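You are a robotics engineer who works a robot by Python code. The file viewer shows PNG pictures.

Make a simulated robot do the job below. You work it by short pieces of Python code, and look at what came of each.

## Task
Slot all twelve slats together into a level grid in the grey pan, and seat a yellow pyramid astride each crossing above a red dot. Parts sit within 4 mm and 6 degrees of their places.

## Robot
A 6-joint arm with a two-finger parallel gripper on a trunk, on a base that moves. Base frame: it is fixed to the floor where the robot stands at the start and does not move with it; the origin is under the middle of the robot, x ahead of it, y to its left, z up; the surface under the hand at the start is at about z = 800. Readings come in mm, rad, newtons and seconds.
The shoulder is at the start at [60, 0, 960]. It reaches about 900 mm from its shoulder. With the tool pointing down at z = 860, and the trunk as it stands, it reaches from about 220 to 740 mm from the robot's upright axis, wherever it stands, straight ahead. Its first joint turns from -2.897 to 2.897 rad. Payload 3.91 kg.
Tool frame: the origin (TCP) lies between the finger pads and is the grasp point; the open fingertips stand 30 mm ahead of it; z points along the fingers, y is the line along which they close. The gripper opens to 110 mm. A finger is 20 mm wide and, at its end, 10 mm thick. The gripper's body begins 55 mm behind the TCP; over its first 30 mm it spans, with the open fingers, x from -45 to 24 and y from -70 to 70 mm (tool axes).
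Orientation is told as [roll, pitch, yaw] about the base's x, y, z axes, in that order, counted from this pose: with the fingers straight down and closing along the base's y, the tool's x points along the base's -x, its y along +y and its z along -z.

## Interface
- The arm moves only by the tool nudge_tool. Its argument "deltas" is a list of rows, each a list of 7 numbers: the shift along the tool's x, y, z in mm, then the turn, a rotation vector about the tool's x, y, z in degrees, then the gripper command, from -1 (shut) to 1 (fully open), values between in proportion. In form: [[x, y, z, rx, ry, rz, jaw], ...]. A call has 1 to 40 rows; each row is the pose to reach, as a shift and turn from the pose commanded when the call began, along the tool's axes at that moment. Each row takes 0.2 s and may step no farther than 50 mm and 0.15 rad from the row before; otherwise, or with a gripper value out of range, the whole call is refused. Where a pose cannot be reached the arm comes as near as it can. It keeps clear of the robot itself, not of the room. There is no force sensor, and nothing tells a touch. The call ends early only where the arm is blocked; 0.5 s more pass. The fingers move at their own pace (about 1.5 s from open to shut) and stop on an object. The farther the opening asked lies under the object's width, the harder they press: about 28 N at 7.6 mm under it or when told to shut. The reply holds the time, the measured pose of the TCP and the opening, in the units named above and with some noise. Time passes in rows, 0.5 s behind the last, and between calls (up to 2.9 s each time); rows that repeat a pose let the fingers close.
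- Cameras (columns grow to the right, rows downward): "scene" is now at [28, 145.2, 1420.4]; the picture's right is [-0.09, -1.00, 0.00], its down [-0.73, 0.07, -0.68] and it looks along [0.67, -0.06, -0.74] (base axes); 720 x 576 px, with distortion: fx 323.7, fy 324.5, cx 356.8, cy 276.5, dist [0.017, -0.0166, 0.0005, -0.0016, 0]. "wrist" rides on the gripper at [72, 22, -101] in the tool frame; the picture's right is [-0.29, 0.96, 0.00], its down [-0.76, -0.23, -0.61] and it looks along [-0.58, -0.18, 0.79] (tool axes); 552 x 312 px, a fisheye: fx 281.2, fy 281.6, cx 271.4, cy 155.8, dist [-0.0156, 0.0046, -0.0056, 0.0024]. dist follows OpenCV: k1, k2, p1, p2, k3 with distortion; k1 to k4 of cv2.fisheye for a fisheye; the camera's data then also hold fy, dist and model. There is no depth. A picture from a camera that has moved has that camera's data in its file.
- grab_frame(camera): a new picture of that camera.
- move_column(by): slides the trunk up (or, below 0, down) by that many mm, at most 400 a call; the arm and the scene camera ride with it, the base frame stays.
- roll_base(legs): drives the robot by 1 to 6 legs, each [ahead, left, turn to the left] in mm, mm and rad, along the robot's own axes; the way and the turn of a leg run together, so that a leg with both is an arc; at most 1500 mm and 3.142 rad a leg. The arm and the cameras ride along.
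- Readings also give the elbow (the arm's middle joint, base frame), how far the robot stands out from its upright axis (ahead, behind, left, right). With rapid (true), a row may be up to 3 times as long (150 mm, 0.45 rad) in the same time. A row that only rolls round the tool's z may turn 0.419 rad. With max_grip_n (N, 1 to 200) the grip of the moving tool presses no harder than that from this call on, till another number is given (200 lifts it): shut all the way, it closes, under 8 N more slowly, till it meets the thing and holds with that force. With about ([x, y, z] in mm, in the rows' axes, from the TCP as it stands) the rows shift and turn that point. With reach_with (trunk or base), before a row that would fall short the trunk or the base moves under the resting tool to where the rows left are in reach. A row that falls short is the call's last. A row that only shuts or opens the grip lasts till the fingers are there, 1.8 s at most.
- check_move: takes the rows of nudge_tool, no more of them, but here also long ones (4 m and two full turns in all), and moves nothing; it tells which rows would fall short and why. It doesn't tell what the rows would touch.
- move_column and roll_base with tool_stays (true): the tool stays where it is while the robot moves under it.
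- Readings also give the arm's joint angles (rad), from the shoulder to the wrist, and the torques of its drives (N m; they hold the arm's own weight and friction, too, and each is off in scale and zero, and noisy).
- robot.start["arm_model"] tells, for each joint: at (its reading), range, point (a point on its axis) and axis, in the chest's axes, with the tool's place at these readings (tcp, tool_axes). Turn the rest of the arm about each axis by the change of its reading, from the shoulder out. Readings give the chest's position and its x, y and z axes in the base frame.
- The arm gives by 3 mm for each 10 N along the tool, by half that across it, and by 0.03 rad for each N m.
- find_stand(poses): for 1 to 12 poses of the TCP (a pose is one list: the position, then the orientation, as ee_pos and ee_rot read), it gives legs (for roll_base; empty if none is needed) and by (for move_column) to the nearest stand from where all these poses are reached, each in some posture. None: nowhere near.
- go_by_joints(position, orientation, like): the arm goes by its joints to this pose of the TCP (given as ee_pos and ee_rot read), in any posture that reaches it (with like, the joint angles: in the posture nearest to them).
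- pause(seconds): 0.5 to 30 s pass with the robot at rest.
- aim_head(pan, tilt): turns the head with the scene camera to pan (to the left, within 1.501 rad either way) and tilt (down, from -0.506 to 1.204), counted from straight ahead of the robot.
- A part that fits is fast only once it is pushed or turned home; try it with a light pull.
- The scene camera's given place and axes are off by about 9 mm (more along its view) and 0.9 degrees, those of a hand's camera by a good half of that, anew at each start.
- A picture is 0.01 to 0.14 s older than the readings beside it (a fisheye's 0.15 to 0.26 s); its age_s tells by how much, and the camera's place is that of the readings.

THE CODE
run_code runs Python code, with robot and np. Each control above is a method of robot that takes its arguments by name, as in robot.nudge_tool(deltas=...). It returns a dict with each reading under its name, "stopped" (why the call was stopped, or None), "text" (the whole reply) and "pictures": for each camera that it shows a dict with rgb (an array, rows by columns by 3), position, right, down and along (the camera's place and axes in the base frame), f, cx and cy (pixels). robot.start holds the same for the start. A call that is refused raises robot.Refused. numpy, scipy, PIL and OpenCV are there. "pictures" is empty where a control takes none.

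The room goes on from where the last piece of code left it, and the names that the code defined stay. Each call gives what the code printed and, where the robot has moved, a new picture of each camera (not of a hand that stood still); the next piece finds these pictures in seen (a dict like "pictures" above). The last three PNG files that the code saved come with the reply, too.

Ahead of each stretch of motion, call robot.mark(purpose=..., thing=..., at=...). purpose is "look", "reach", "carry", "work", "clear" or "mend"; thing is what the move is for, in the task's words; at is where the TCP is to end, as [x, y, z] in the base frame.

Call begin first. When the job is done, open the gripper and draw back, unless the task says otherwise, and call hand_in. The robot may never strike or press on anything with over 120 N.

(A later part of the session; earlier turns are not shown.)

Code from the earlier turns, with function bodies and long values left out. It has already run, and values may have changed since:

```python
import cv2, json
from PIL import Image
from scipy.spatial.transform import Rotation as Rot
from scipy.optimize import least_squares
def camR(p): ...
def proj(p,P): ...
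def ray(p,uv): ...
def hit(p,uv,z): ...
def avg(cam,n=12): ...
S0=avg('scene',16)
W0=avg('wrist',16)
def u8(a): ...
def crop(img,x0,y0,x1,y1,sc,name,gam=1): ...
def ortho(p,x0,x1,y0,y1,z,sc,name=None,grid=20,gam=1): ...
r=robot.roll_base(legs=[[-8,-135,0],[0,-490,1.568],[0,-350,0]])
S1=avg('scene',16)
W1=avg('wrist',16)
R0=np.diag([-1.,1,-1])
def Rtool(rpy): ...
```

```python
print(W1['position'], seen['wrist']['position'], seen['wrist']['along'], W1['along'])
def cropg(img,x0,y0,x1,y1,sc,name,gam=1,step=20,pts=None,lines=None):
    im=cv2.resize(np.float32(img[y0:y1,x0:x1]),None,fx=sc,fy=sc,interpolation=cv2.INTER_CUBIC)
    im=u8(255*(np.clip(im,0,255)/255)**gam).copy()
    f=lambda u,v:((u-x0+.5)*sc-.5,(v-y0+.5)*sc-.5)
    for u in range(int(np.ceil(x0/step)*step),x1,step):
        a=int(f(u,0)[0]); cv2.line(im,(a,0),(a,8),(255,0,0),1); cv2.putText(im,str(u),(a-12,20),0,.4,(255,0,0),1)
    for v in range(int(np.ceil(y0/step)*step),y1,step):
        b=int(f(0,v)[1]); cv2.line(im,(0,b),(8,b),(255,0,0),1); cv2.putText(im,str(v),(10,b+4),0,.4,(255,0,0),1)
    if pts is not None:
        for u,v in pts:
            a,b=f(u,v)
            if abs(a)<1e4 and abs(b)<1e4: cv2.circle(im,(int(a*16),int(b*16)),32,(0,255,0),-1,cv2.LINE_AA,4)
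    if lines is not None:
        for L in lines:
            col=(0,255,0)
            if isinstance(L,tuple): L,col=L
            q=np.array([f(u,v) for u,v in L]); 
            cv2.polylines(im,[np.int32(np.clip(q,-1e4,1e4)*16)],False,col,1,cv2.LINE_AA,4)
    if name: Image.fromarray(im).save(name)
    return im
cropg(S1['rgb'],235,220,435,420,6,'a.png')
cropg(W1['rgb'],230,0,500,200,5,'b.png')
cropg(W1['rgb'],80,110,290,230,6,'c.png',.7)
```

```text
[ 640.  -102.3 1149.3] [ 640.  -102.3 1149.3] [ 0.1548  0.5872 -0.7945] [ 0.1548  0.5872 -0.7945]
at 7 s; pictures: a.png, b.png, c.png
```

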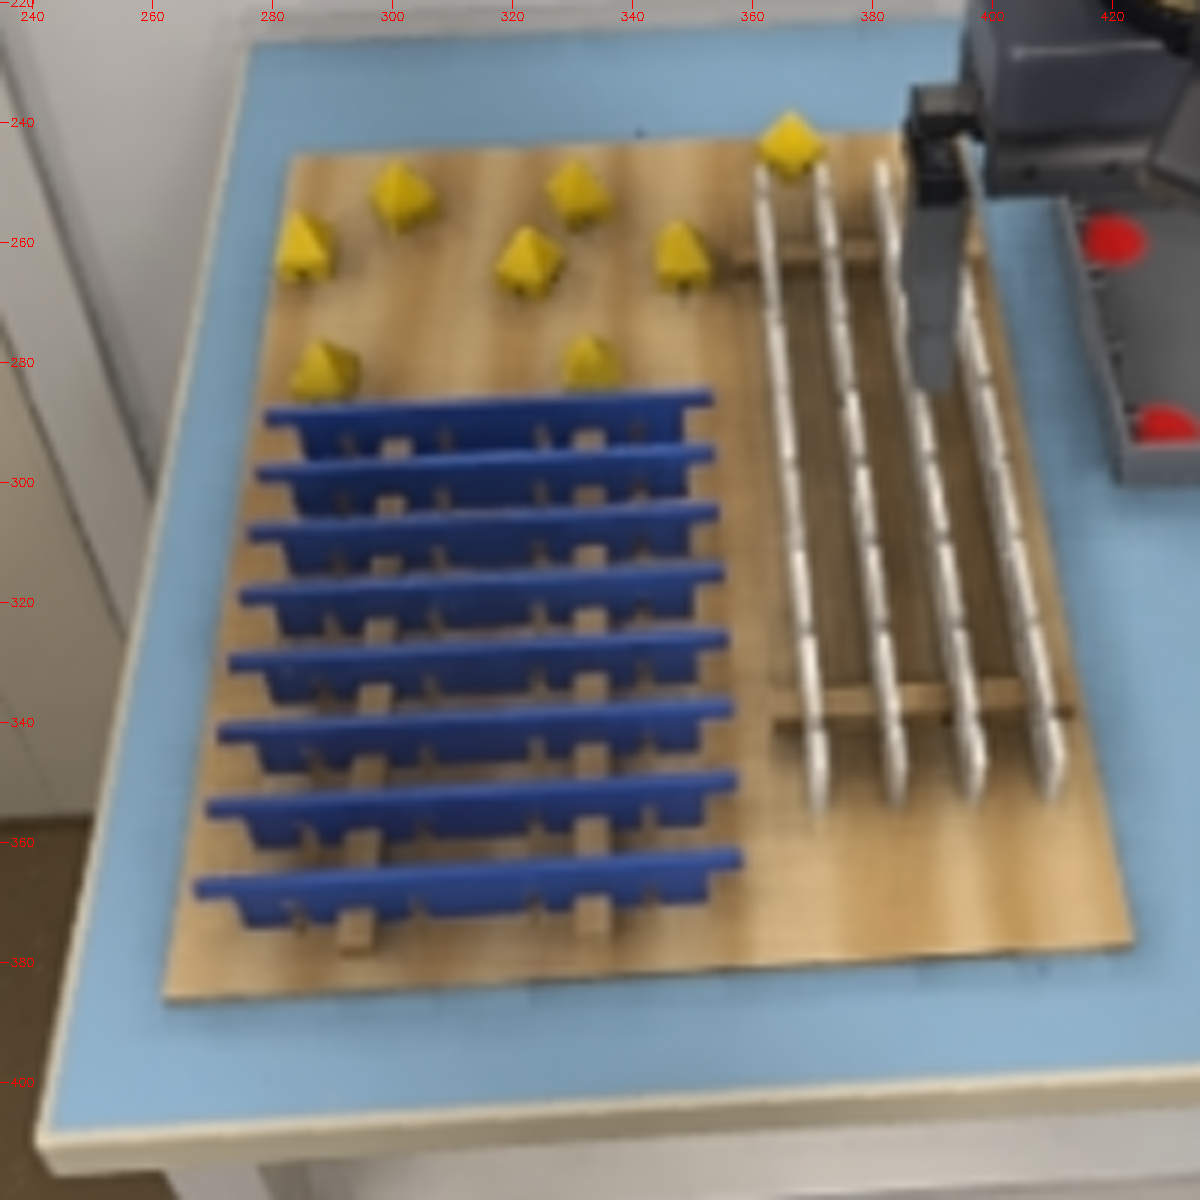

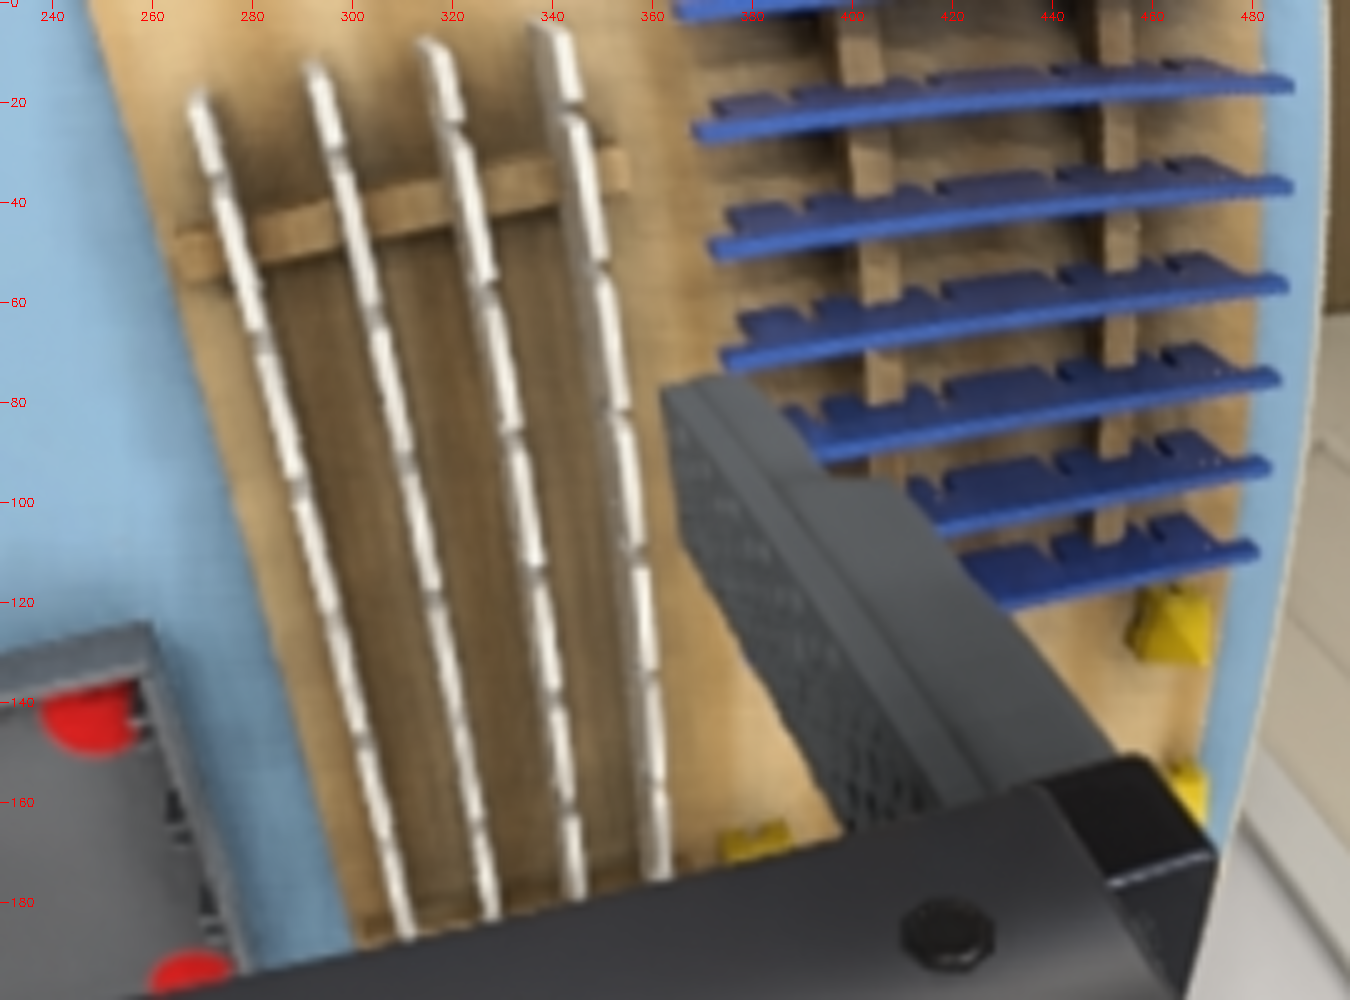

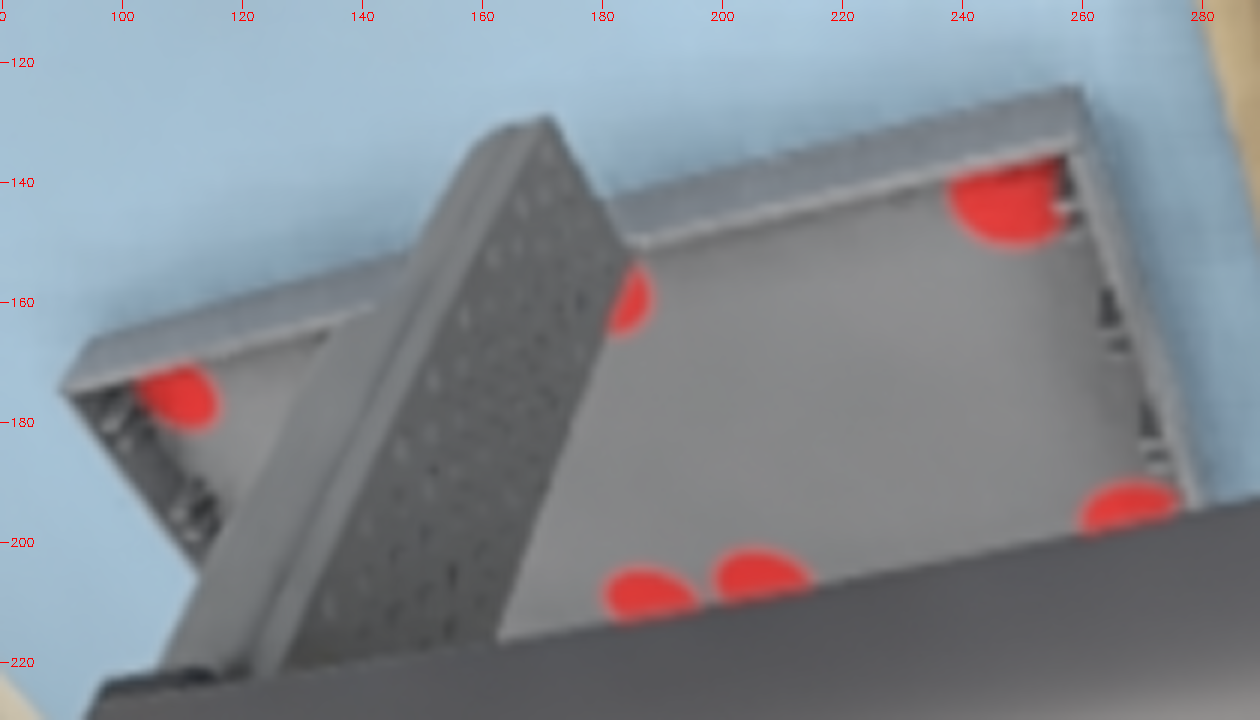

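```python
cropg(S0['rgb'],250,240,490,400,5,'a.png')
cropg(W0['rgb'],140,0,380,210,5,'b.png')
cropg(W0['rgb'],350,0,510,170,6,'c.png')
```

```text
at 7 s; pictures: a.png, b.png, c.png
```

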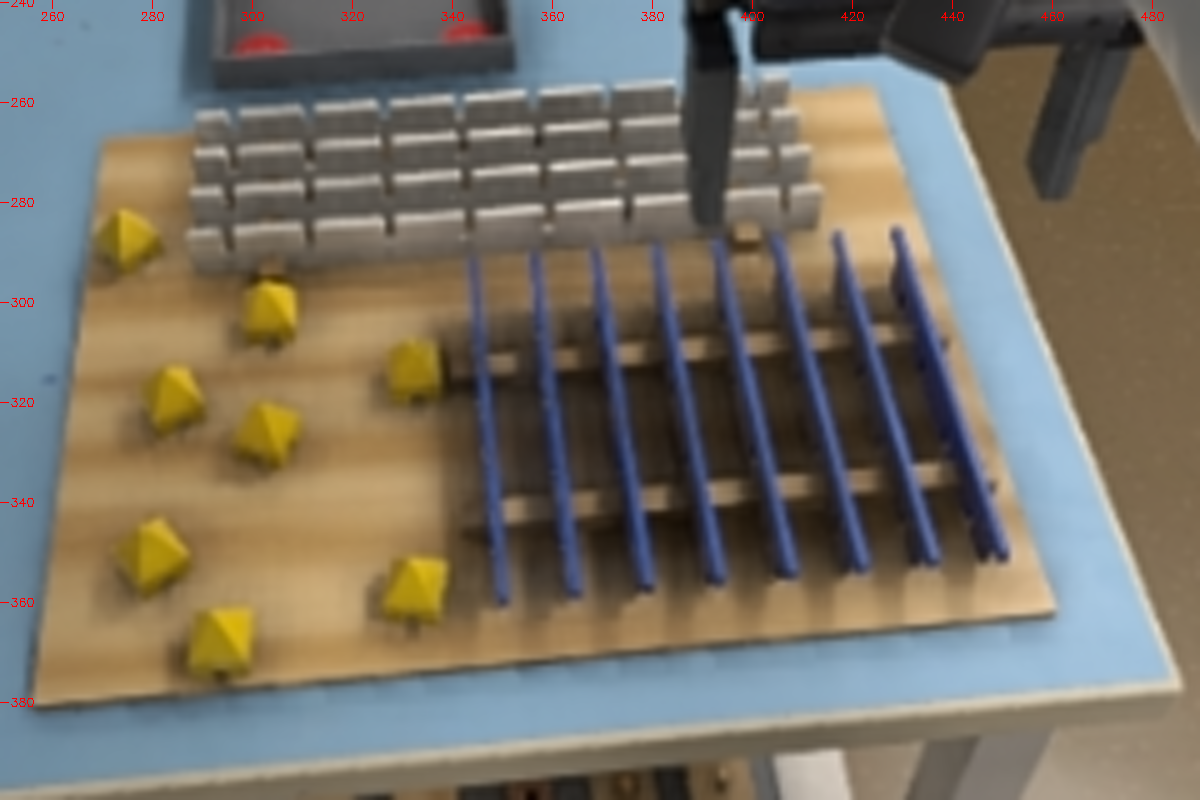

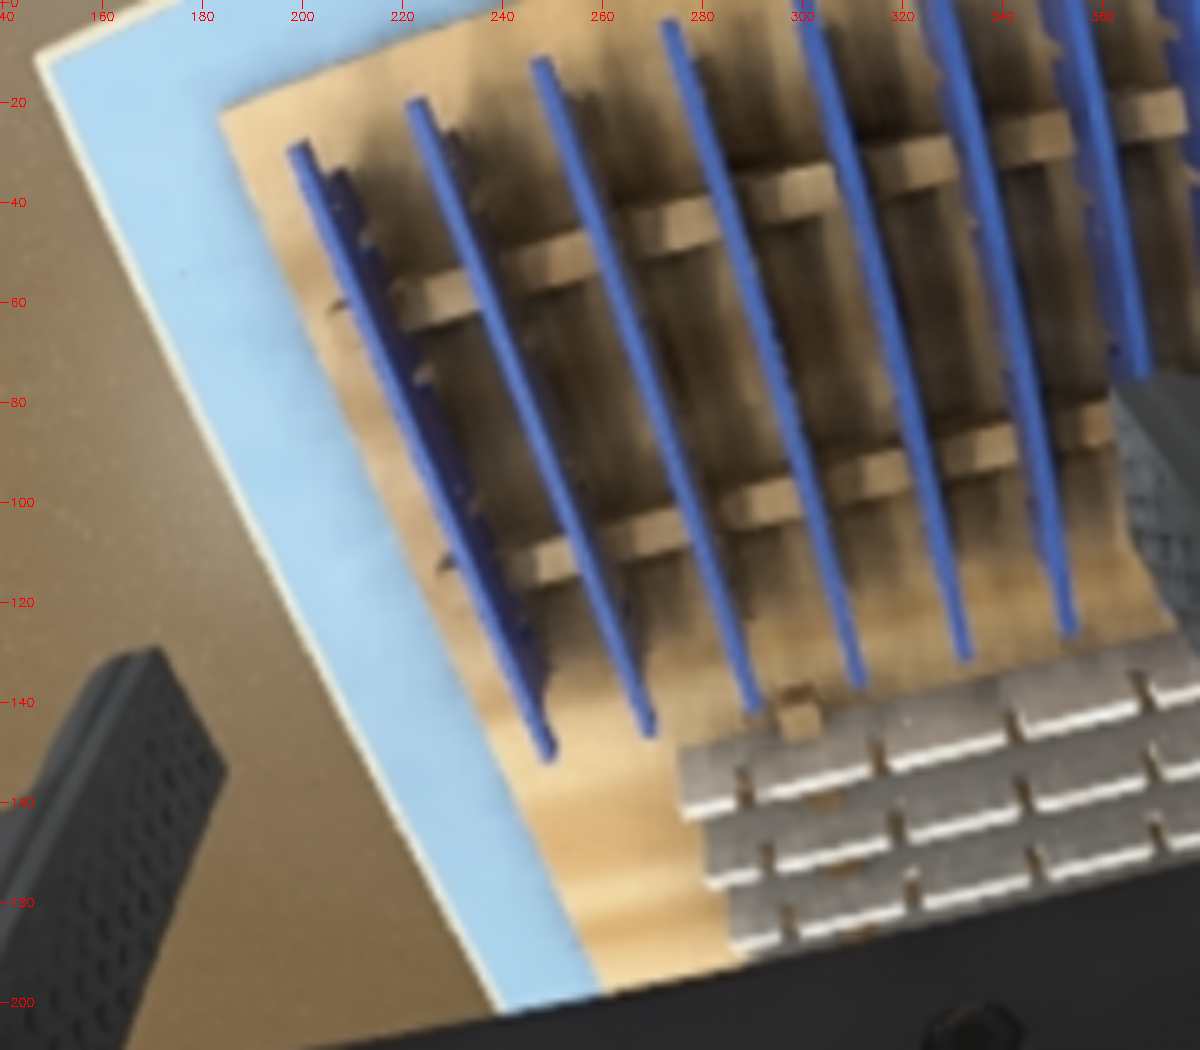

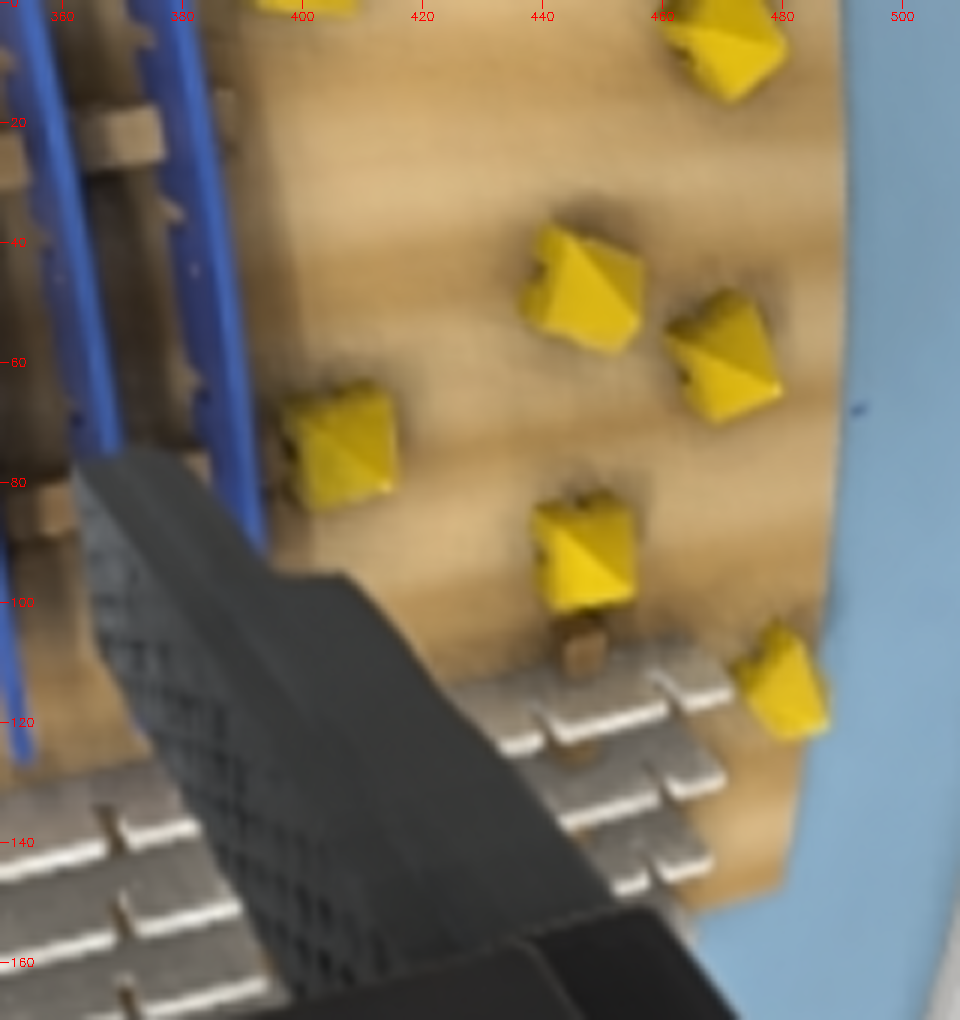

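```python
def C(x0,y0,sc,d): return {k:np.array([x0+(a+.5)/sc-.5,y0+(b+.5)/sc-.5]) for k,(a,b) in d.items()}
oS1=C(235,220,6,dict(Bnr=(163,1000),Bfr=(1135,943),Bnl=(291,154),Tnr=(36,1137),sp=(640,133),
 b0n=(195,884),b0f=(741,851),b1n=(207,804),b1f=(736,775),b2n=(218,728),b2f=(732,701),b3n=(229,657),b3f=(727,633),b4n=(239,591),b4f=(723,568),b5n=(249,529),b5f=(718,507),b6n=(257,468),b6f=(714,447),b7n=(266,411),b7f=(712,392),
 p0=(792,110),p1=(679,218),p2=(576,158),p3=(528,225),p4=(591,334),p5=(398,160),p6=(299,208),p7=(323,339),PB00=(1122,483),PT00=(1128,441)))
oS0=C(250,240,5,dict(Bnr=(1056,611),Bfr=(876,87),Bnl=(35,707),Bfl=(103,140),Tnr=(1182,683),sp=(50,379),b7f=(474,254),b6f=(536,250),b5f=(597,247),b4f=(658,243),b3f=(718,240),b2f=(779,236),b1f=(839,232),b0f=(899,228),
 p0=(123,209),p1=(270,281),p2=(176,365),p3=(267,403),p5=(153,522),p6=(220,610),p7=(420,560),p4=(416,342),PB00=(515,68),PT00=(512,38),w0e=(821,185),w0s0=(784,187),w0s2=(628,197),w0s3=(547,203),w0s4=(467,209),w0s5=(388,215),w0s6=(309,221),w0s7=(229,227),w0f=(188,231)))
oS0.update(C(270,175,9,dict(PT10=(672,98))))
oW0=C(140,0,5,dict(Bnr=(217,115),Tnr=(34,58),b0n=(297,146),b1n=(415,100),b2n=(540,59),b3n=(670,20),b0f=(549,760),b1f=(650,737),b2f=(754,712),b3f=(859,687),b4f=(965,661),b5f=(1070,636),
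 w0e=(683,813),w0s0=(747,802),w0s1=(883,768),w0s2=(1017,735),w0s3=(1146,703),w1e=(706,883),w1s0=(769,872),w1s1=(900,838),w1s2=(1029,806),w1s3=(1157,776)))
oW0.update(C(350,0,6,dict(sp=(858,410),Bfl=(783,888),p4=(392,488),p3=(638,322),p2=(778,391),p1=(632,597),p5=(785,50),p0=(827,728),w0s6=(553,738),w0s7=(677,705),w0f=(733,688))))
oW1=C(230,0,5,dict(b2n=(1293,84),b3n=(1293,185),b4n=(1288,284),b5n=(1280,377),b6n=(1271,466),b7n=(1258,548),b2f=(694,130),b3f=(709,249),b4f=(723,361),b1f=(677,13),w0e=(553,30),w0s0=(574,108),w0s1=(604,263),w0s2=(625,415),w0s3=(641,560),w1e=(435,45),w1s0=(459,128),w1s1=(491,287),w1s2=(518,440),p7=(1210,664)))
oW1.update(C(80,110,6,dict(PB00=(1079,86),PT00=(1080,135),PT10=(58,389))))
def adj(p,e):
    q=dict(p); R=camR(p); R2=R@Rot.from_rotvec(e[3:6]).as_matrix()
    q['position']=p['position']+R@e[:3]; q['right'],q['down'],q['along']=R2.T
    return q
views=[(S0,oS0,0),(S1,oS1,0),(W0,oW0,1),(W1,oW1,1)]
names=sorted({k for v in views for k in v[1] if sum(k in w[1] for w in views)>=2})
X0=np.array([np.mean([hit(v[0],v[1][k],820)[0] for v in views if k in v[1]],0) for k in names])
def res(x):
    e=x[:12].reshape(2,6); dv=x[12:36].reshape(4,6); X=x[36:].reshape(-1,3); out=[]
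    for i,(p,o,c) in enumerate(views):
        q=adj(adj(p,dv[i]),e[c]); ks=[k for k in names if k in o]
        out.append(((proj(q,X[[names.index(k) for k in ks]])-np.array([o[k] for k in ks]))/.5).ravel())
    out+= [e[0]/[5,5,8,.009,.009,.009],e[1]/[3,3,4,.005,.005,.005],(dv/[1.5,1.5,1.5,.002,.002,.002]).ravel()]
    return np.concatenate(out)
sol=least_squares(res,np.r_[np.zeros(36),X0.ravel()],loss='soft_l1',x_scale='jac')
np.set_printoptions(precision=3,suppress=True,linewidth=160)
print(sol.x[:12].reshape(2,6), sol.x[12:36].reshape(4,6), np.sqrt(np.mean(sol.fun**2)))
print(np.sqrt(np.diag(np.linalg.inv(sol.jac.T@sol.jac)))[:12])
XX=dict(zip(names,sol.x[36:].reshape(-1,3)))
for k in names: print(k,XX[k].round(1))
eS,eW=sol.x[:12].reshape(2,6)
```

```text
[[ 3.703 -0.691 -2.822  0.016 -0.003  0.004]
 [ 3.154 -0.977 -0.274  0.003 -0.002 -0.001]] [[-0.497 -0.019 -0.771 -0.     0.     0.001]
 [ 0.849 -0.044  0.645  0.    -0.    -0.001]
 [-0.152  0.118  0.957 -0.    -0.     0.   ]
 [ 0.783 -0.36  -1.024  0.     0.    -0.   ]] 0.5688433312390385
[3.795 3.447 6.865 0.004 0.005 0.005 2.378 2.575 3.112 0.004 0.004 0.004]
Bfl [673.4 320.8 800.7]
Bfr [ 673.1 -107.8  800.5]
Bnl [344.4 318.6 801.4]
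Bnr [ 346.3 -107.8  799.4]
PB00 [706.3  92.4 801.3]
PT00 [705.2  92.9 824.5]
PT10 [1032.2   93.6  824.4]
Tnr [ 311.2 -149.9  795.9]
b0f [540.1 -82.8 831.4]
b0n [358.8 -82.4 829. ]
b1f [541.3 -52.9 830.5]
b1n [358.5 -52.6 829. ]
b2f [541.6 -23.5 830.3]
b2n [358.5 -22.8 830.1]
b3f [541.8   6.4 830.2]
b3n [358.5   7.  830.3]
b4f [541.6  36.2 830.7]
b4n [358.7  36.4 830.6]
b5f [540.6  65.7 831.9]
b5n [359.   65.8 830.5]
b6f [540.3  95.4 832.6]
b6n [358.9  95.3 831. ]
b7f [540.9 125.5 832.1]
b7n [359.3 124.5 830.8]
p0 [585.9 296.7 835.8]
p1 [530.4 223.2 837.6]
p2 [483.6 264.9 838.9]
p3 [462.4 224.9 835.1]
p4 [490.9 157.9 834.8]
p5 [402.8 269.3 837.9]
p6 [361.2 240.4 835.9]
p7 [377.  160.5 835.6]
sp [514.9 332.3 795.3]
w0e [571.2 -52.2 829.6]
w0f [570.  264.5 830.4]
w0s0 [570.3 -33.3 832.1]
w0s1 [569.3   5.8 831.9]
w0s2 [569.4  46.1 832.1]
w0s3 [569.6  86.8 832.9]
w0s6 [570.6 205.4 831.5]
w0s7 [569.6 244.3 832.1]
w1e [598.4 -53.5 829.9]
w1s0 [597.4 -33.7 832.6]
w1s1 [597.1   6.4 831.1]
w1s2 [597.   46.7 831.3]
at 7 s; pictures: none, as the robot has not moved
```

```python
S0c,S1c=adj(S0,eS),adj(S1,eS)
def tri_x(obs):
    A=[];b=[]
    for p,uv in obs:
        for d in ray(p,uv):
            n=np.array([d[2],-d[1]]); n/=np.linalg.norm(n); A.append(n); b.append(n@p['position'][1:])
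    return np.linalg.lstsq(np.array(A),np.array(b),rcond=None)[0]
print('low shelf edge y,z',tri_x([(S0c,[[405.7,433.7],[409.2,460.7]]),(S1c,[[309.7,462.3],[459.7,453.7]])]))
print('wall shelf top edge',tri_x([(S0c,[[353,131.5],[330,10]]),(S1c,[[317,120],[420,117]])]))
print('wall shelf bottom edge',tri_x([(S0c,[[354,140.5]]),(S1c,[[317,129],[420,126.5]])]))
print('leg foot',hit(S1c,[[299,482],[309,482]],0),hit(S0c,[[415,466]],0))
print('chest front',hit(S1c,[[430,462]],790),hit(S1c,[[430,462]],700))
cropg(S0['rgb'],100,110,360,220,4,'a.png'); cropg(S1['rgb'],290,40,520,240,4,'b.png'); cropg(S0['rgb'],240,380,480,500,5,'c.png')
Y=np.pi/2
for ps in ([[1009,237,850,0,0,Y],[403,269,840,0,0,Y],[361,240,840,0,0,Y],[586,297,840,0,0,Y]],[[1009,237,890,0,0,Y],[403,269,890,0,0,Y]],[[1009,177,890,0,0,Y],[869,237,890,0,0,0]]):
    print(robot.find_stand(poses=ps)['text'])
```

```text
low shelf edge y,z [-76.501 107.688]
wall shelf top edge [ 100.213 1231.314]
wall shelf bottom edge [ 102.617 1216.62 ]
leg foot [[ 314.619 -111.629    0.   ]
 [ 352.292 -113.822    0.   ]] [[ 341.518 -110.115    0.   ]]
chest front [[ 655.237 -259.566  790.   ]] [[ 674.267 -238.372  700.   ]]
legs: None
by: None
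legs: None
by: None
legs: [[0.0, -225.0, 0.0]]
by: 100.0
at 7 s; pictures: scene, wrist, a.png, b.png, c.png
```

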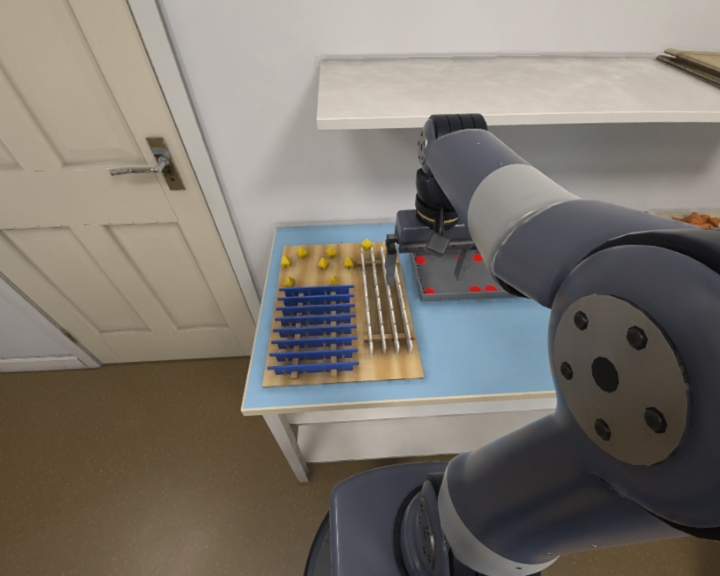

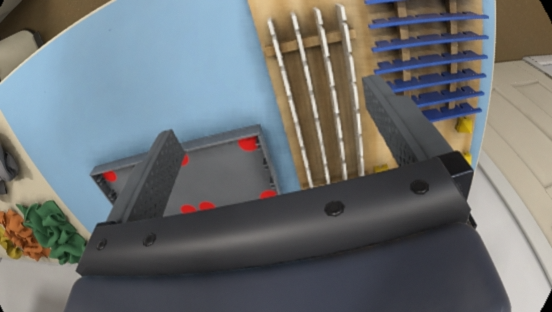

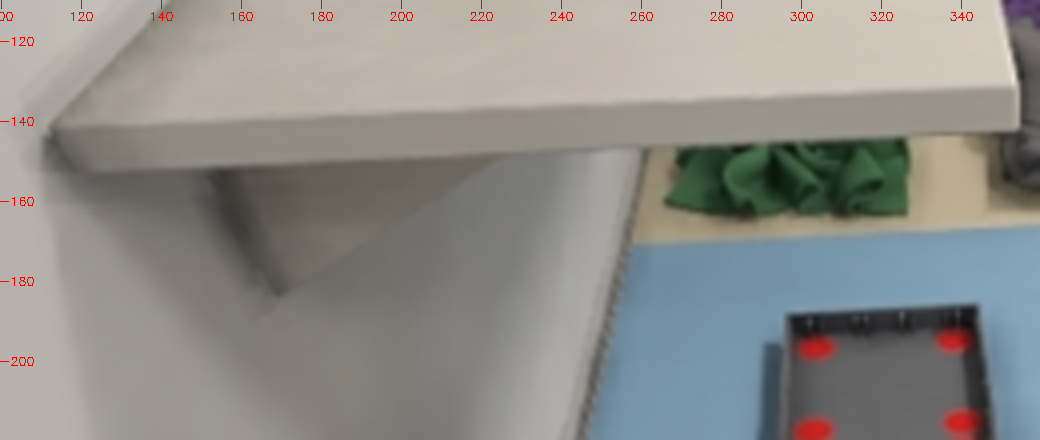

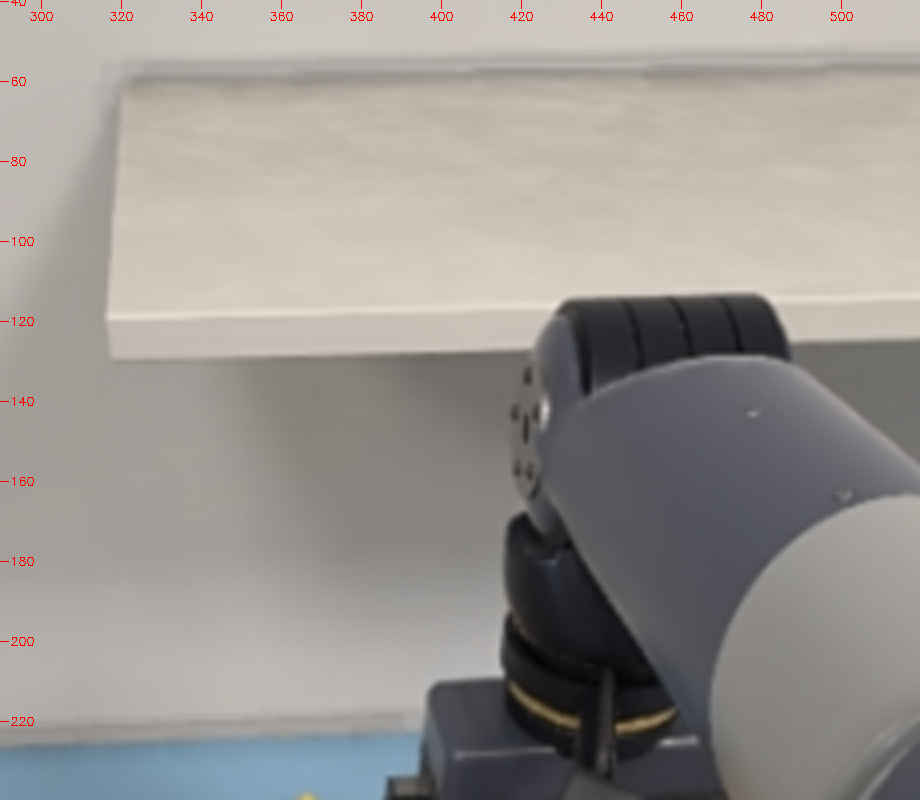

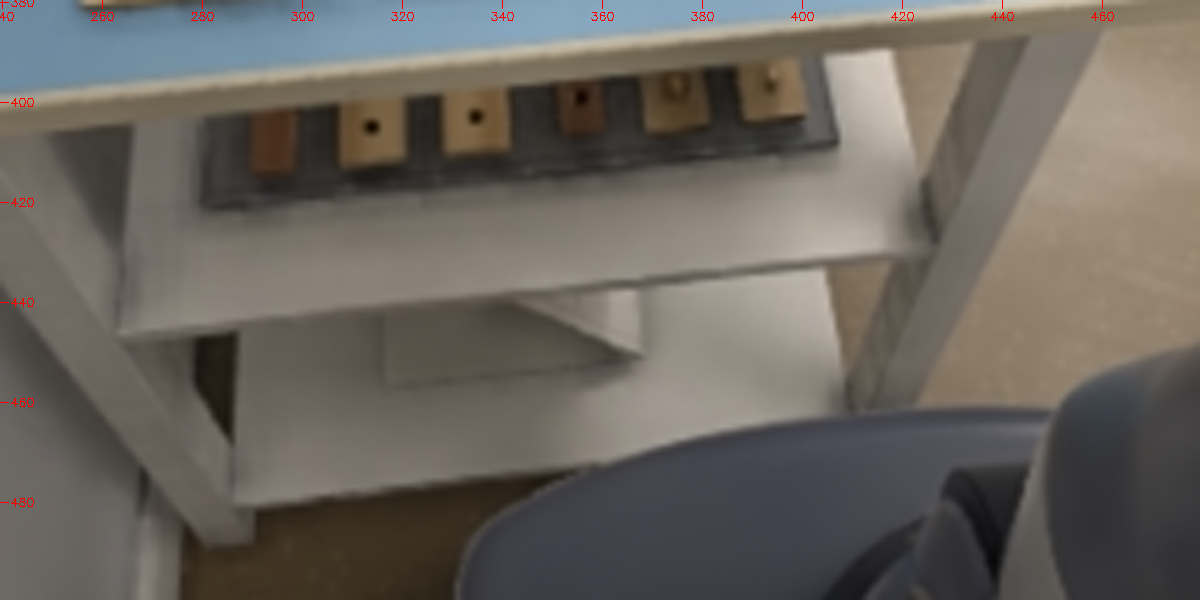

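```python
def hity(p,uv,y):
    r_=ray(p,uv); t=(y-p['position'][1])/r_[:,1]; return p['position']+r_*t[:,None]
def hitx(p,uv,x):
    r_=ray(p,uv); t=(x-p['position'][0])/r_[:,0]; return p['position']+r_*t[:,None]
print('wall y', hit(S1c,[[320,59]],1231), hit(S0c,[[113,141.5]],1231), hit(S1c,[[317,120]],1231))
for wy in (410,420):
    B=hity(S0c,[[171,183],[157,152]],wy); print(B, hitx(S0c,[[227,149]],B[0,0]))
wc=np.array([659.7,-31.7,1254.6])
d=ray(S1c,[[455,113.7]])[0]; ax=np.array([1,0,0.]); n=np.cross(d,ax); n/=np.linalg.norm(n); print('wrist radius',(wc-S1c['position'])@n)
AM=robot.start['arm_model']
JI=[0,1,3,4,5,6]
def fk(q,chest,cax):
    T=np.eye(4); pts=[]
    for j in range(7):
        P=np.array(AM['point'][j]); pts.append((T@np.r_[P,1])[:3])
        if j==2: continue
        a=np.array(AM['axis'][j]); a/=np.linalg.norm(a)
        Rj=Rot.from_rotvec(a*(q[j]-AM['at'][j])).as_matrix(); M=np.eye(4); M[:3,:3]=Rj; M[:3,3]=P-Rj@P; T=T@M
    A=np.array(cax).T
    p=A@((T@np.r_[AM['tcp'],1])[:3])+chest; R=A@T[:3,:3]@np.array(AM['tool_axes']).T
    return p,R,np.array(pts)@A.T+chest
def ik(p,R,chest,cax,q0):
    def f(x):
        q=np.array(q0,float); q[JI]=x; pp,RR,_=fk(q,chest,cax)
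        return np.r_[pp-p,300*Rot.from_matrix(RR@R.T).as_rotvec()]
    lo=np.array(AM['range'])[JI]
    s=least_squares(f,np.array(q0)[JI],bounds=(lo[:,0],lo[:,1])); q=np.array(q0,float); q[JI]=s.x
    return q,np.linalg.norm(s.fun),fk(q,chest,cax)[2]
print(fk(r['joint angles'],r['chest position'],r['chest axes'])[0])
for ch in ([663,-429.4,960],[675,-400,960]):
  for P in ([1009,237,850],[1009,237,900],[403,269,840],[403,269,890],[586,297,890],[660,106,920],[729,117,920],[869,117,920]):
    q,e,pts=ik(np.array(P),Rtool([0,0,Y]),np.array(ch),r['chest axes'],r['joint angles']); print(P,q.round(2),round(e,1),'elbow',pts[3].round())
```

```text
wall y [[ 485.957  444.788 1231.   ]] [[ 489.679  428.946 1231.   ]] [[ 488.976   99.884 1231.   ]]
[[ 548.814  410.    1132.824]
 [ 550.266  410.    1186.456]] [[ 548.814  301.62  1187.03 ]]
[[ 568.286  420.    1122.013]
 [ 569.792  420.    1177.643]] [[ 568.286  307.582 1178.239]]
wrist radius 27.354010788826336
[ 658.428  -32.387 1049.177]
[1009, 237, 850] [ 0.56  1.42  0.    0.03  0.    1.68 -0.52] 5.7 elbow [ 838.  -61. 1045.]
[1009, 237, 900] [ 0.56  1.35  0.    0.03  0.    1.73 -0.52] 12.8 elbow [ 834.  -67. 1070.]
[403, 269, 840] [-0.35  1.38  0.    0.14  0.    1.62  0.38] 0.0 elbow [ 529.  -44. 1059.]
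[403, 269, 890] [-0.35  1.36  0.    0.03  0.    1.74  0.38] 2.5 elbow [ 530.  -45. 1065.]
[586, 297, 890] [-0.07  1.24  0.    0.29  0.    1.62  0.11] 0.0 elbow [ 624.  -38. 1108.]
[660, 106, 920] [0.04 0.59 0.   1.37 0.   1.18 0.  ] 0.0 elbow [ 661. -194. 1280.]
[729, 117, 920] [ 0.18  0.62  0.    1.31  0.    1.21 -0.14] 0.0 elbow [ 687. -183. 1273.]
[869, 117, 920] [ 0.44  0.72  0.    1.15  0.    1.27 -0.4 ] 0.0 elbow [ 746. -170. 1254.]
[1009, 237, 850] [ 0.57  1.24  0.    0.4   0.    1.51 -0.53] 0.0 elbow [ 841.  -51. 1107.]
[1009, 237, 900] [ 0.57  1.22  0.    0.3   0.    1.63 -0.53] 0.0 elbow [ 839.  -54. 1115.]
[403, 269, 840] [-0.38  1.24  0.    0.42  0.    1.48  0.42] 0.0 elbow [ 537.  -34. 1106.]
[403, 269, 890] [-0.38  1.21  0.    0.34  0.    1.59  0.42] 0.0 elbow [ 539.  -39. 1117.]
[586, 297, 890] [-0.1   1.1   0.    0.55  0.    1.49  0.14] 0.0 elbow [ 631.  -32. 1152.]
[660, 106, 920] [0.01 0.52 0.   1.48 0.   1.14 0.03] 0.0 elbow [ 669. -187. 1292.]
[729, 117, 920] [ 0.16  0.55  0.    1.43  0.    1.16 -0.12] 0.0 elbow [ 693. -177. 1286.]
[869, 117, 920] [ 0.44  0.64  0.    1.29  0.    1.21 -0.4 ] 0.0 elbow [ 749. -163. 1270.]
at 7 s; pictures: none, as the robot has not moved
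```

```python
# nominal wrist camera in tool frame
pc=np.array([72,22,-101.]); Rt0=Rtool(robot.start['ee_rot']); Rt1=Rtool(r['ee_rot'])
Rc=Rot.from_matrix([Rt0.T@camR(W0),Rt1.T@camR(W1)]).mean().as_matrix()
def toolcam(e=np.zeros(6)):
    q={k:W0[k] for k in ('f','fy','cx','cy','dist','model')}; q['position']=pc; q['right'],q['down'],q['along']=Rc.T
    return adj(q,e)
tips=np.array([[10,-55,30],[-10,-55,30],[10,55,30],[-10,55,30],[10,-65,30],[10,65,30]])
print(proj(toolcam(),tips)); print(proj(toolcam(eW),tips))
M=(W0['rgb']+W1['rgb'])/2
cropg(W1['rgb'],100,115,200,235,9,'a.png',.6,10,pts=proj(toolcam(eW),tips)); cropg(W1['rgb'],350,60,470,180,9,'b.png',.6,10,pts=proj(toolcam(eW),tips))
print(Rc, Rot.from_matrix(Rc).as_euler('xyz',degrees=True))
```

```text
[[174.368 130.108]
 [189.354 156.667]
 [368.336  77.709]
 [372.587 110.565]
 [160.377 134.654]
 [386.041  73.896]]
[[169.981 132.515]
 [185.09  158.849]
 [363.14   80.1  ]
 [367.73  113.009]
 [156.255 136.973]
 [381.07   76.191]]
[[-0.29  -0.76  -0.581]
 [ 0.957 -0.23  -0.177]
 [ 0.001 -0.607  0.795]] [-37.392  -0.06  106.883]
at 7 s; pictures: a.png, b.png
```

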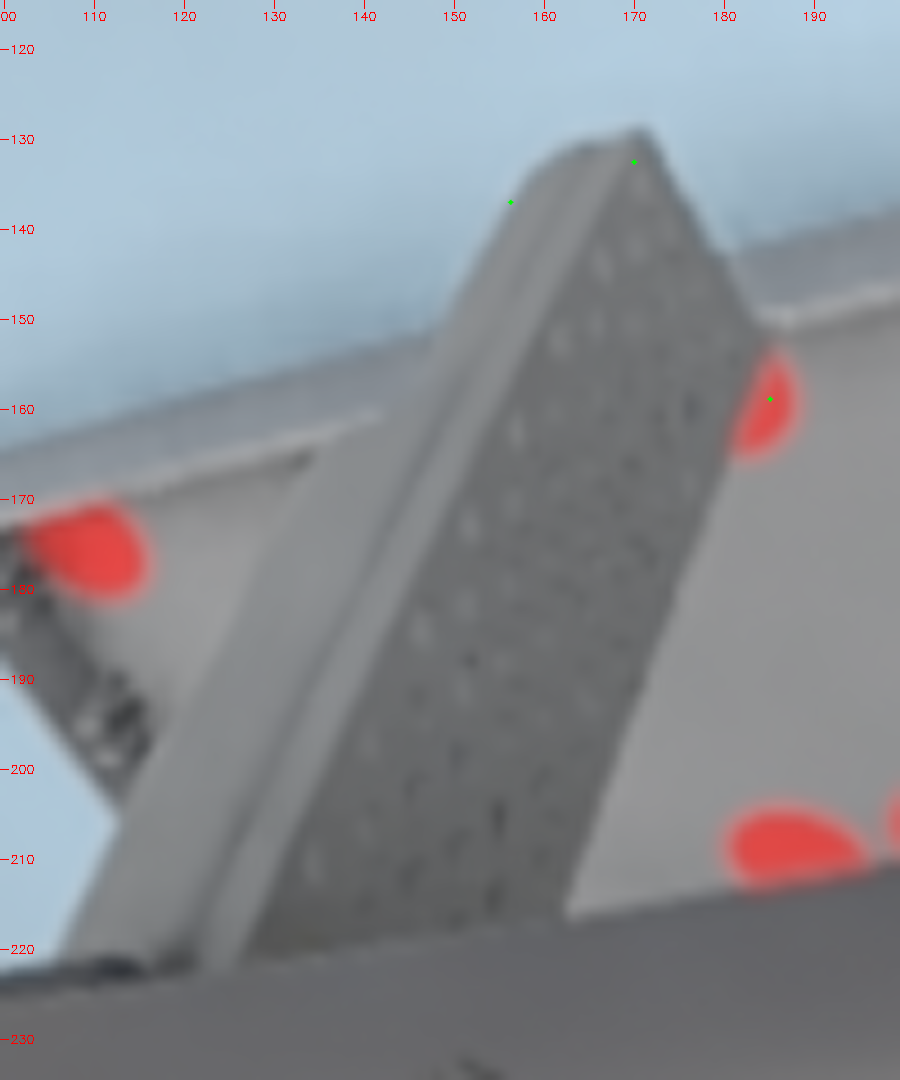

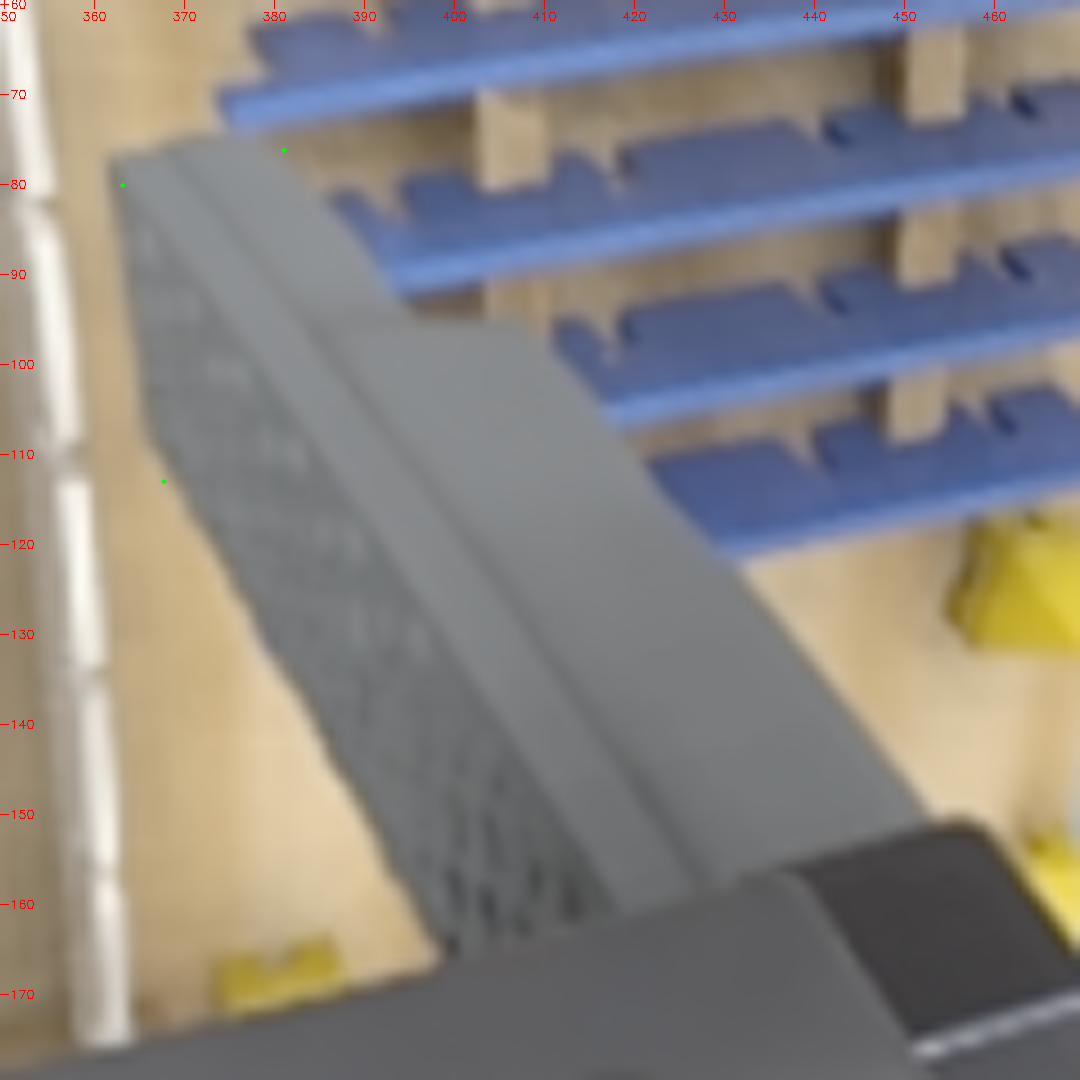

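```python
from scipy.spatial.transform import Slerp
LOG=[]
class St: pass
st=St(); st.w=110.
def Ryaw(yaw,pitch=0,roll=0): return Rot.from_euler('z',yaw).as_matrix()@Rot.from_euler('xy',[roll,pitch]).as_matrix()@R0
def yaw_of(R): return Rot.from_matrix(R@R0.T).as_euler('xyz')[2]
def plan(wps,v=36.,wv=0.125,blend=18.,acc=14.):
    # wps: list of (pos,R,width[,vmax]); returns list of (pos,R,width) rows, corners rounded, eased ends
    P=[st.p]+[np.array(w[0],float) for w in wps]; Rs=[st.R]+[w[1] for w in wps]; Ws=[st.w]+[w[2] for w in wps]; V=[w[3] if len(w)>3 else v for w in wps]
    rv=[np.zeros(3)]
    yw=np.unwrap([yaw_of(R) for R in Rs])
    tl=[Rot.from_matrix(Rot.from_euler('z',-a).as_matrix()@R@R0.T).as_rotvec() for a,R in zip(yw,Rs)]
    Q=np.array([np.r_[p,a,t,w] for p,a,t,w in zip(P,yw,tl,Ws)])
    L=[max(np.linalg.norm(Q[i+1,:3]-Q[i,:3]),np.linalg.norm(Q[i+1,3:7]-Q[i,3:7])/wv*v,1e-3) for i in range(len(wps))]
    s=np.r_[0,np.cumsum(L)]; n=max(int(s[-1]*2),20); ss=np.linspace(0,s[-1],n+1); ds=ss[1]
    D=np.stack([np.interp(ss,s,Q[:,k]) for k in range(8)],1)
    for i in range(1,len(wps)):
        b=min(blend,L[i-1]*.45,L[i]*.45); m=np.abs(ss-s[i])<b
        if m.sum()>2:
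            A=np.array([np.interp(s[i]-b,s,Q[:,k]) for k in range(8)]); B=np.array([np.interp(s[i]+b,s,Q[:,k]) for k in range(8)])
            t=((ss[m]-s[i]+b)/(2*b))[:,None]; D[m]=(1-t)**2*A+2*t*(1-t)*Q[i]+t*t*B
    vm=np.array(V)[np.clip(np.searchsorted(s,ss)-1,0,len(V)-1)].astype(float); vm[0]=min(vm[0],3); vm[-1]=min(vm[-1],2)
    for i in range(1,n+1): vm[i]=min(vm[i],np.sqrt(vm[i-1]**2+2*acc*ds))
    for i in range(n-1,-1,-1): vm[i]=min(vm[i],np.sqrt(vm[i+1]**2+2*acc*.7*ds))
    t=np.r_[0,np.cumsum(2*ds/(vm[1:]+vm[:-1]))]; N=max(int(np.ceil(t[-1])),1); tt=np.linspace(0,t[-1],N+1)[1:]
    E=np.stack([np.interp(tt,t,D[:,k]) for k in range(8)],1)
    return [(e[:3],Rot.from_euler('z',e[3]).as_matrix()@Rot.from_rotvec(e[4:7]).as_matrix()@R0,e[7]) for e in E]
def torows(path):
    return [[*map(float,st.R.T@(p-st.p)),*map(float,np.degrees(Rot.from_matrix(st.R.T@R).as_rotvec())),float(np.clip(w/55-1,-1,1))] for p,R,w in path]
def clearance(path):
    q=st.q; worst=1e9
    for p,R,w in path[::2]+path[-1:]:
        q,e,pts=ik(p,R,st.chest,st.cax,q)
        if e>1: print('IK short',p,e)
        for t in np.linspace(0,1,15):
            c=pts[3]*(1-t)+pts[5]*t
            d=np.linalg.norm([max(487-c[0],0),max(100-c[1],0),max(1215-c[2],0)])-(55-15*t); worst=min(worst,d)
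    return worst
def send(path,tag='',**kw):
    assert len(path)<=40,len(path)
    cl=clearance(path); assert cl>12,('shelf',cl)
    rr=robot.nudge_tool(deltas=torows(path),**kw)
    st.p,st.R,st.w=np.array(path[-1][0]),path[-1][1],path[-1][2]; st.q=rr['joint angles']; st.r=rr
    extra={k:v for k,v in rr.items() if k not in('text','pictures','t','ee_pos','ee_rot','width','joint angles','joint torques','elbow','trunk travel left (down, up)','robot x, y, heading','stands out','chest position','chest axes','head pan, tilt') and v is not None}
    LOG.append(dict(tag=tag,p=st.p.copy(),R=st.R.copy(),w=st.w,r={k:v for k,v in rr.items() if k!='pictures'}))
    print(tag,len(path),'rows t',rr['t'],'cmd',st.p.round(1),round(yaw_of(st.R),4),'ee-cmd',(np.array(rr['ee_pos'])-st.p).round(1),'rot',(Rot.from_matrix(Rtool(rr['ee_rot'])@st.R.T).as_rotvec()*1e3).round(1),'w',rr['width'],'tq',rr['joint torques'],'cl',round(cl),extra)
    return rr
def go(wps,tag='',grip=None,**kw):
    path=plan(wps,**kw)
    if grip is not None: path.append((path[-1][0],path[-1][1],grip))
    return send(path,tag)
VIEWS={}
def snap(name,n=8):
    p=avg('wrist',n); p['cmd_p']=st.p.copy(); p['cmd_R']=st.R.copy(); p['r']=st.r; p['w']=st.r['width']
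    Rt=camR(p)@Rc.T; p['Rt']=Rt; p['pt']=p['position']-Rt@pc
    print(name,'camTCP-cmd',(p['pt']-st.p).round(2),'rot',(Rot.from_matrix(Rt@st.R.T).as_rotvec()*1e3).round(1),'fk-cmd',(fk(st.r['joint angles'],st.chest,st.cax)[0]-st.p).round(1))
    VIEWS[name]=p; return p
robot.mark(purpose="reach",thing="white slat 1",at=[654,106,848])
rb=robot.roll_base(legs=[[28.5,-13,0]]); print(rb['text'])
st.chest=np.array(rb['chest position']); st.cax=rb['chest axes']; st.q=rb['joint angles']; st.r=rb
W2=avg('wrist',4)
Rt=camR(W2)@Rc.T; pt=W2['position']-Rt@pc
pf,Rf,_=fk(st.q,st.chest,st.cax); print(pt,pf,rb['ee_pos'],yaw_of(Rt),yaw_of(Rf))
st.p=(pt+pf+np.array(rb['ee_pos']))/3; st.R=Ryaw(np.mean([yaw_of(Rt),yaw_of(Rf),rb['ee_rot'][2]]))
snap('v2')
if 'cut short' not in rb and rb['stopped'] is None:
    go([([662,30,930],Ryaw(Y),17),([654,106,882],Ryaw(Y),17)],'over w3',blend=40)
    snap('w3h')
```

```text
t: 8.1
ee_pos: [670.5, -3.5, 1050.2]
ee_rot: [-0.002, 0.0, 1.61]
width: 110.0
joint angles: [0.031, 0.103, 0.0, 1.588, 0.0, 1.45, -0.031]
joint torques: [0.0, -7.89, 0.21, -6.24, -0.01, -0.07, -0.02]
elbow: [676.0, -332.4, 1327.6]
trunk travel left (down, up): [-400.0, 190.0]
robot x, y, heading: [673.0, -401.3, 1.61]
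stands out: [442.0, 296.0, 296.0, 296.0]
chest position: [674.8, -400.4, 959.6]
chest axes: [[-0.0386, 0.9993, 0.0001], [-0.9993, -0.0386, -0.0006], [-0.0006, -0.0001, 1.0]]
head pan, tilt: [-0.093, 0.827]
[ 671.667   -2.097 1049.962] [ 670.274   -3.07  1049.995] [670.5, -3.5, 1050.2] 1.609900894556779 1.6095843652309036
v2 camTCP-cmd [ 0.85  0.79 -0.09] rot [0.9 0.  0.1] fk-cmd [-0.5 -0.2 -0.1]
over w3 9 rows t 10.8 cmd [654. 106. 882.] 1.5708 ee-cmd [-0.1 -0.5  1.2] rot [-3.   2.  -3.8] w 17.4 tq [0.54, -15.12, 0.17, -5.0, 0.07, -0.06, -0.08] cl 49 {"joints allow a turn about the tool's z of": [2.967, -2.967]}
w3h camTCP-cmd [-0.65 -0.39  0.08] rot [-5.   3.1 -3.7] fk-cmd [-0.6 -1.3  0.8]
at 11 s; pictures: scene, wrist
```

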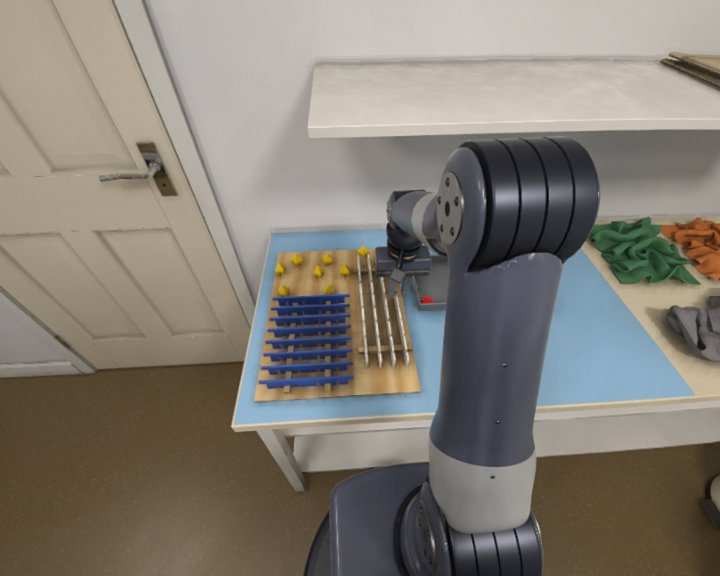

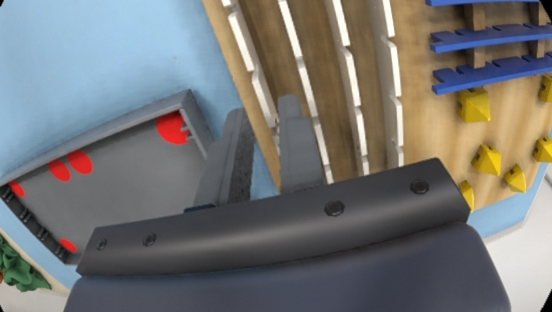

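```python
V=VIEWS['w3h']
cropg(V['rgb'],200,0,420,200,5,'a.png',.8)
cropg(V['rgb'],420,0,552,215,6,'b.png',.8)
cropg(V['rgb'],0,80,230,275,5,'c.png',.55)
```

```text
at 11 s; pictures: a.png, b.png, c.png
```

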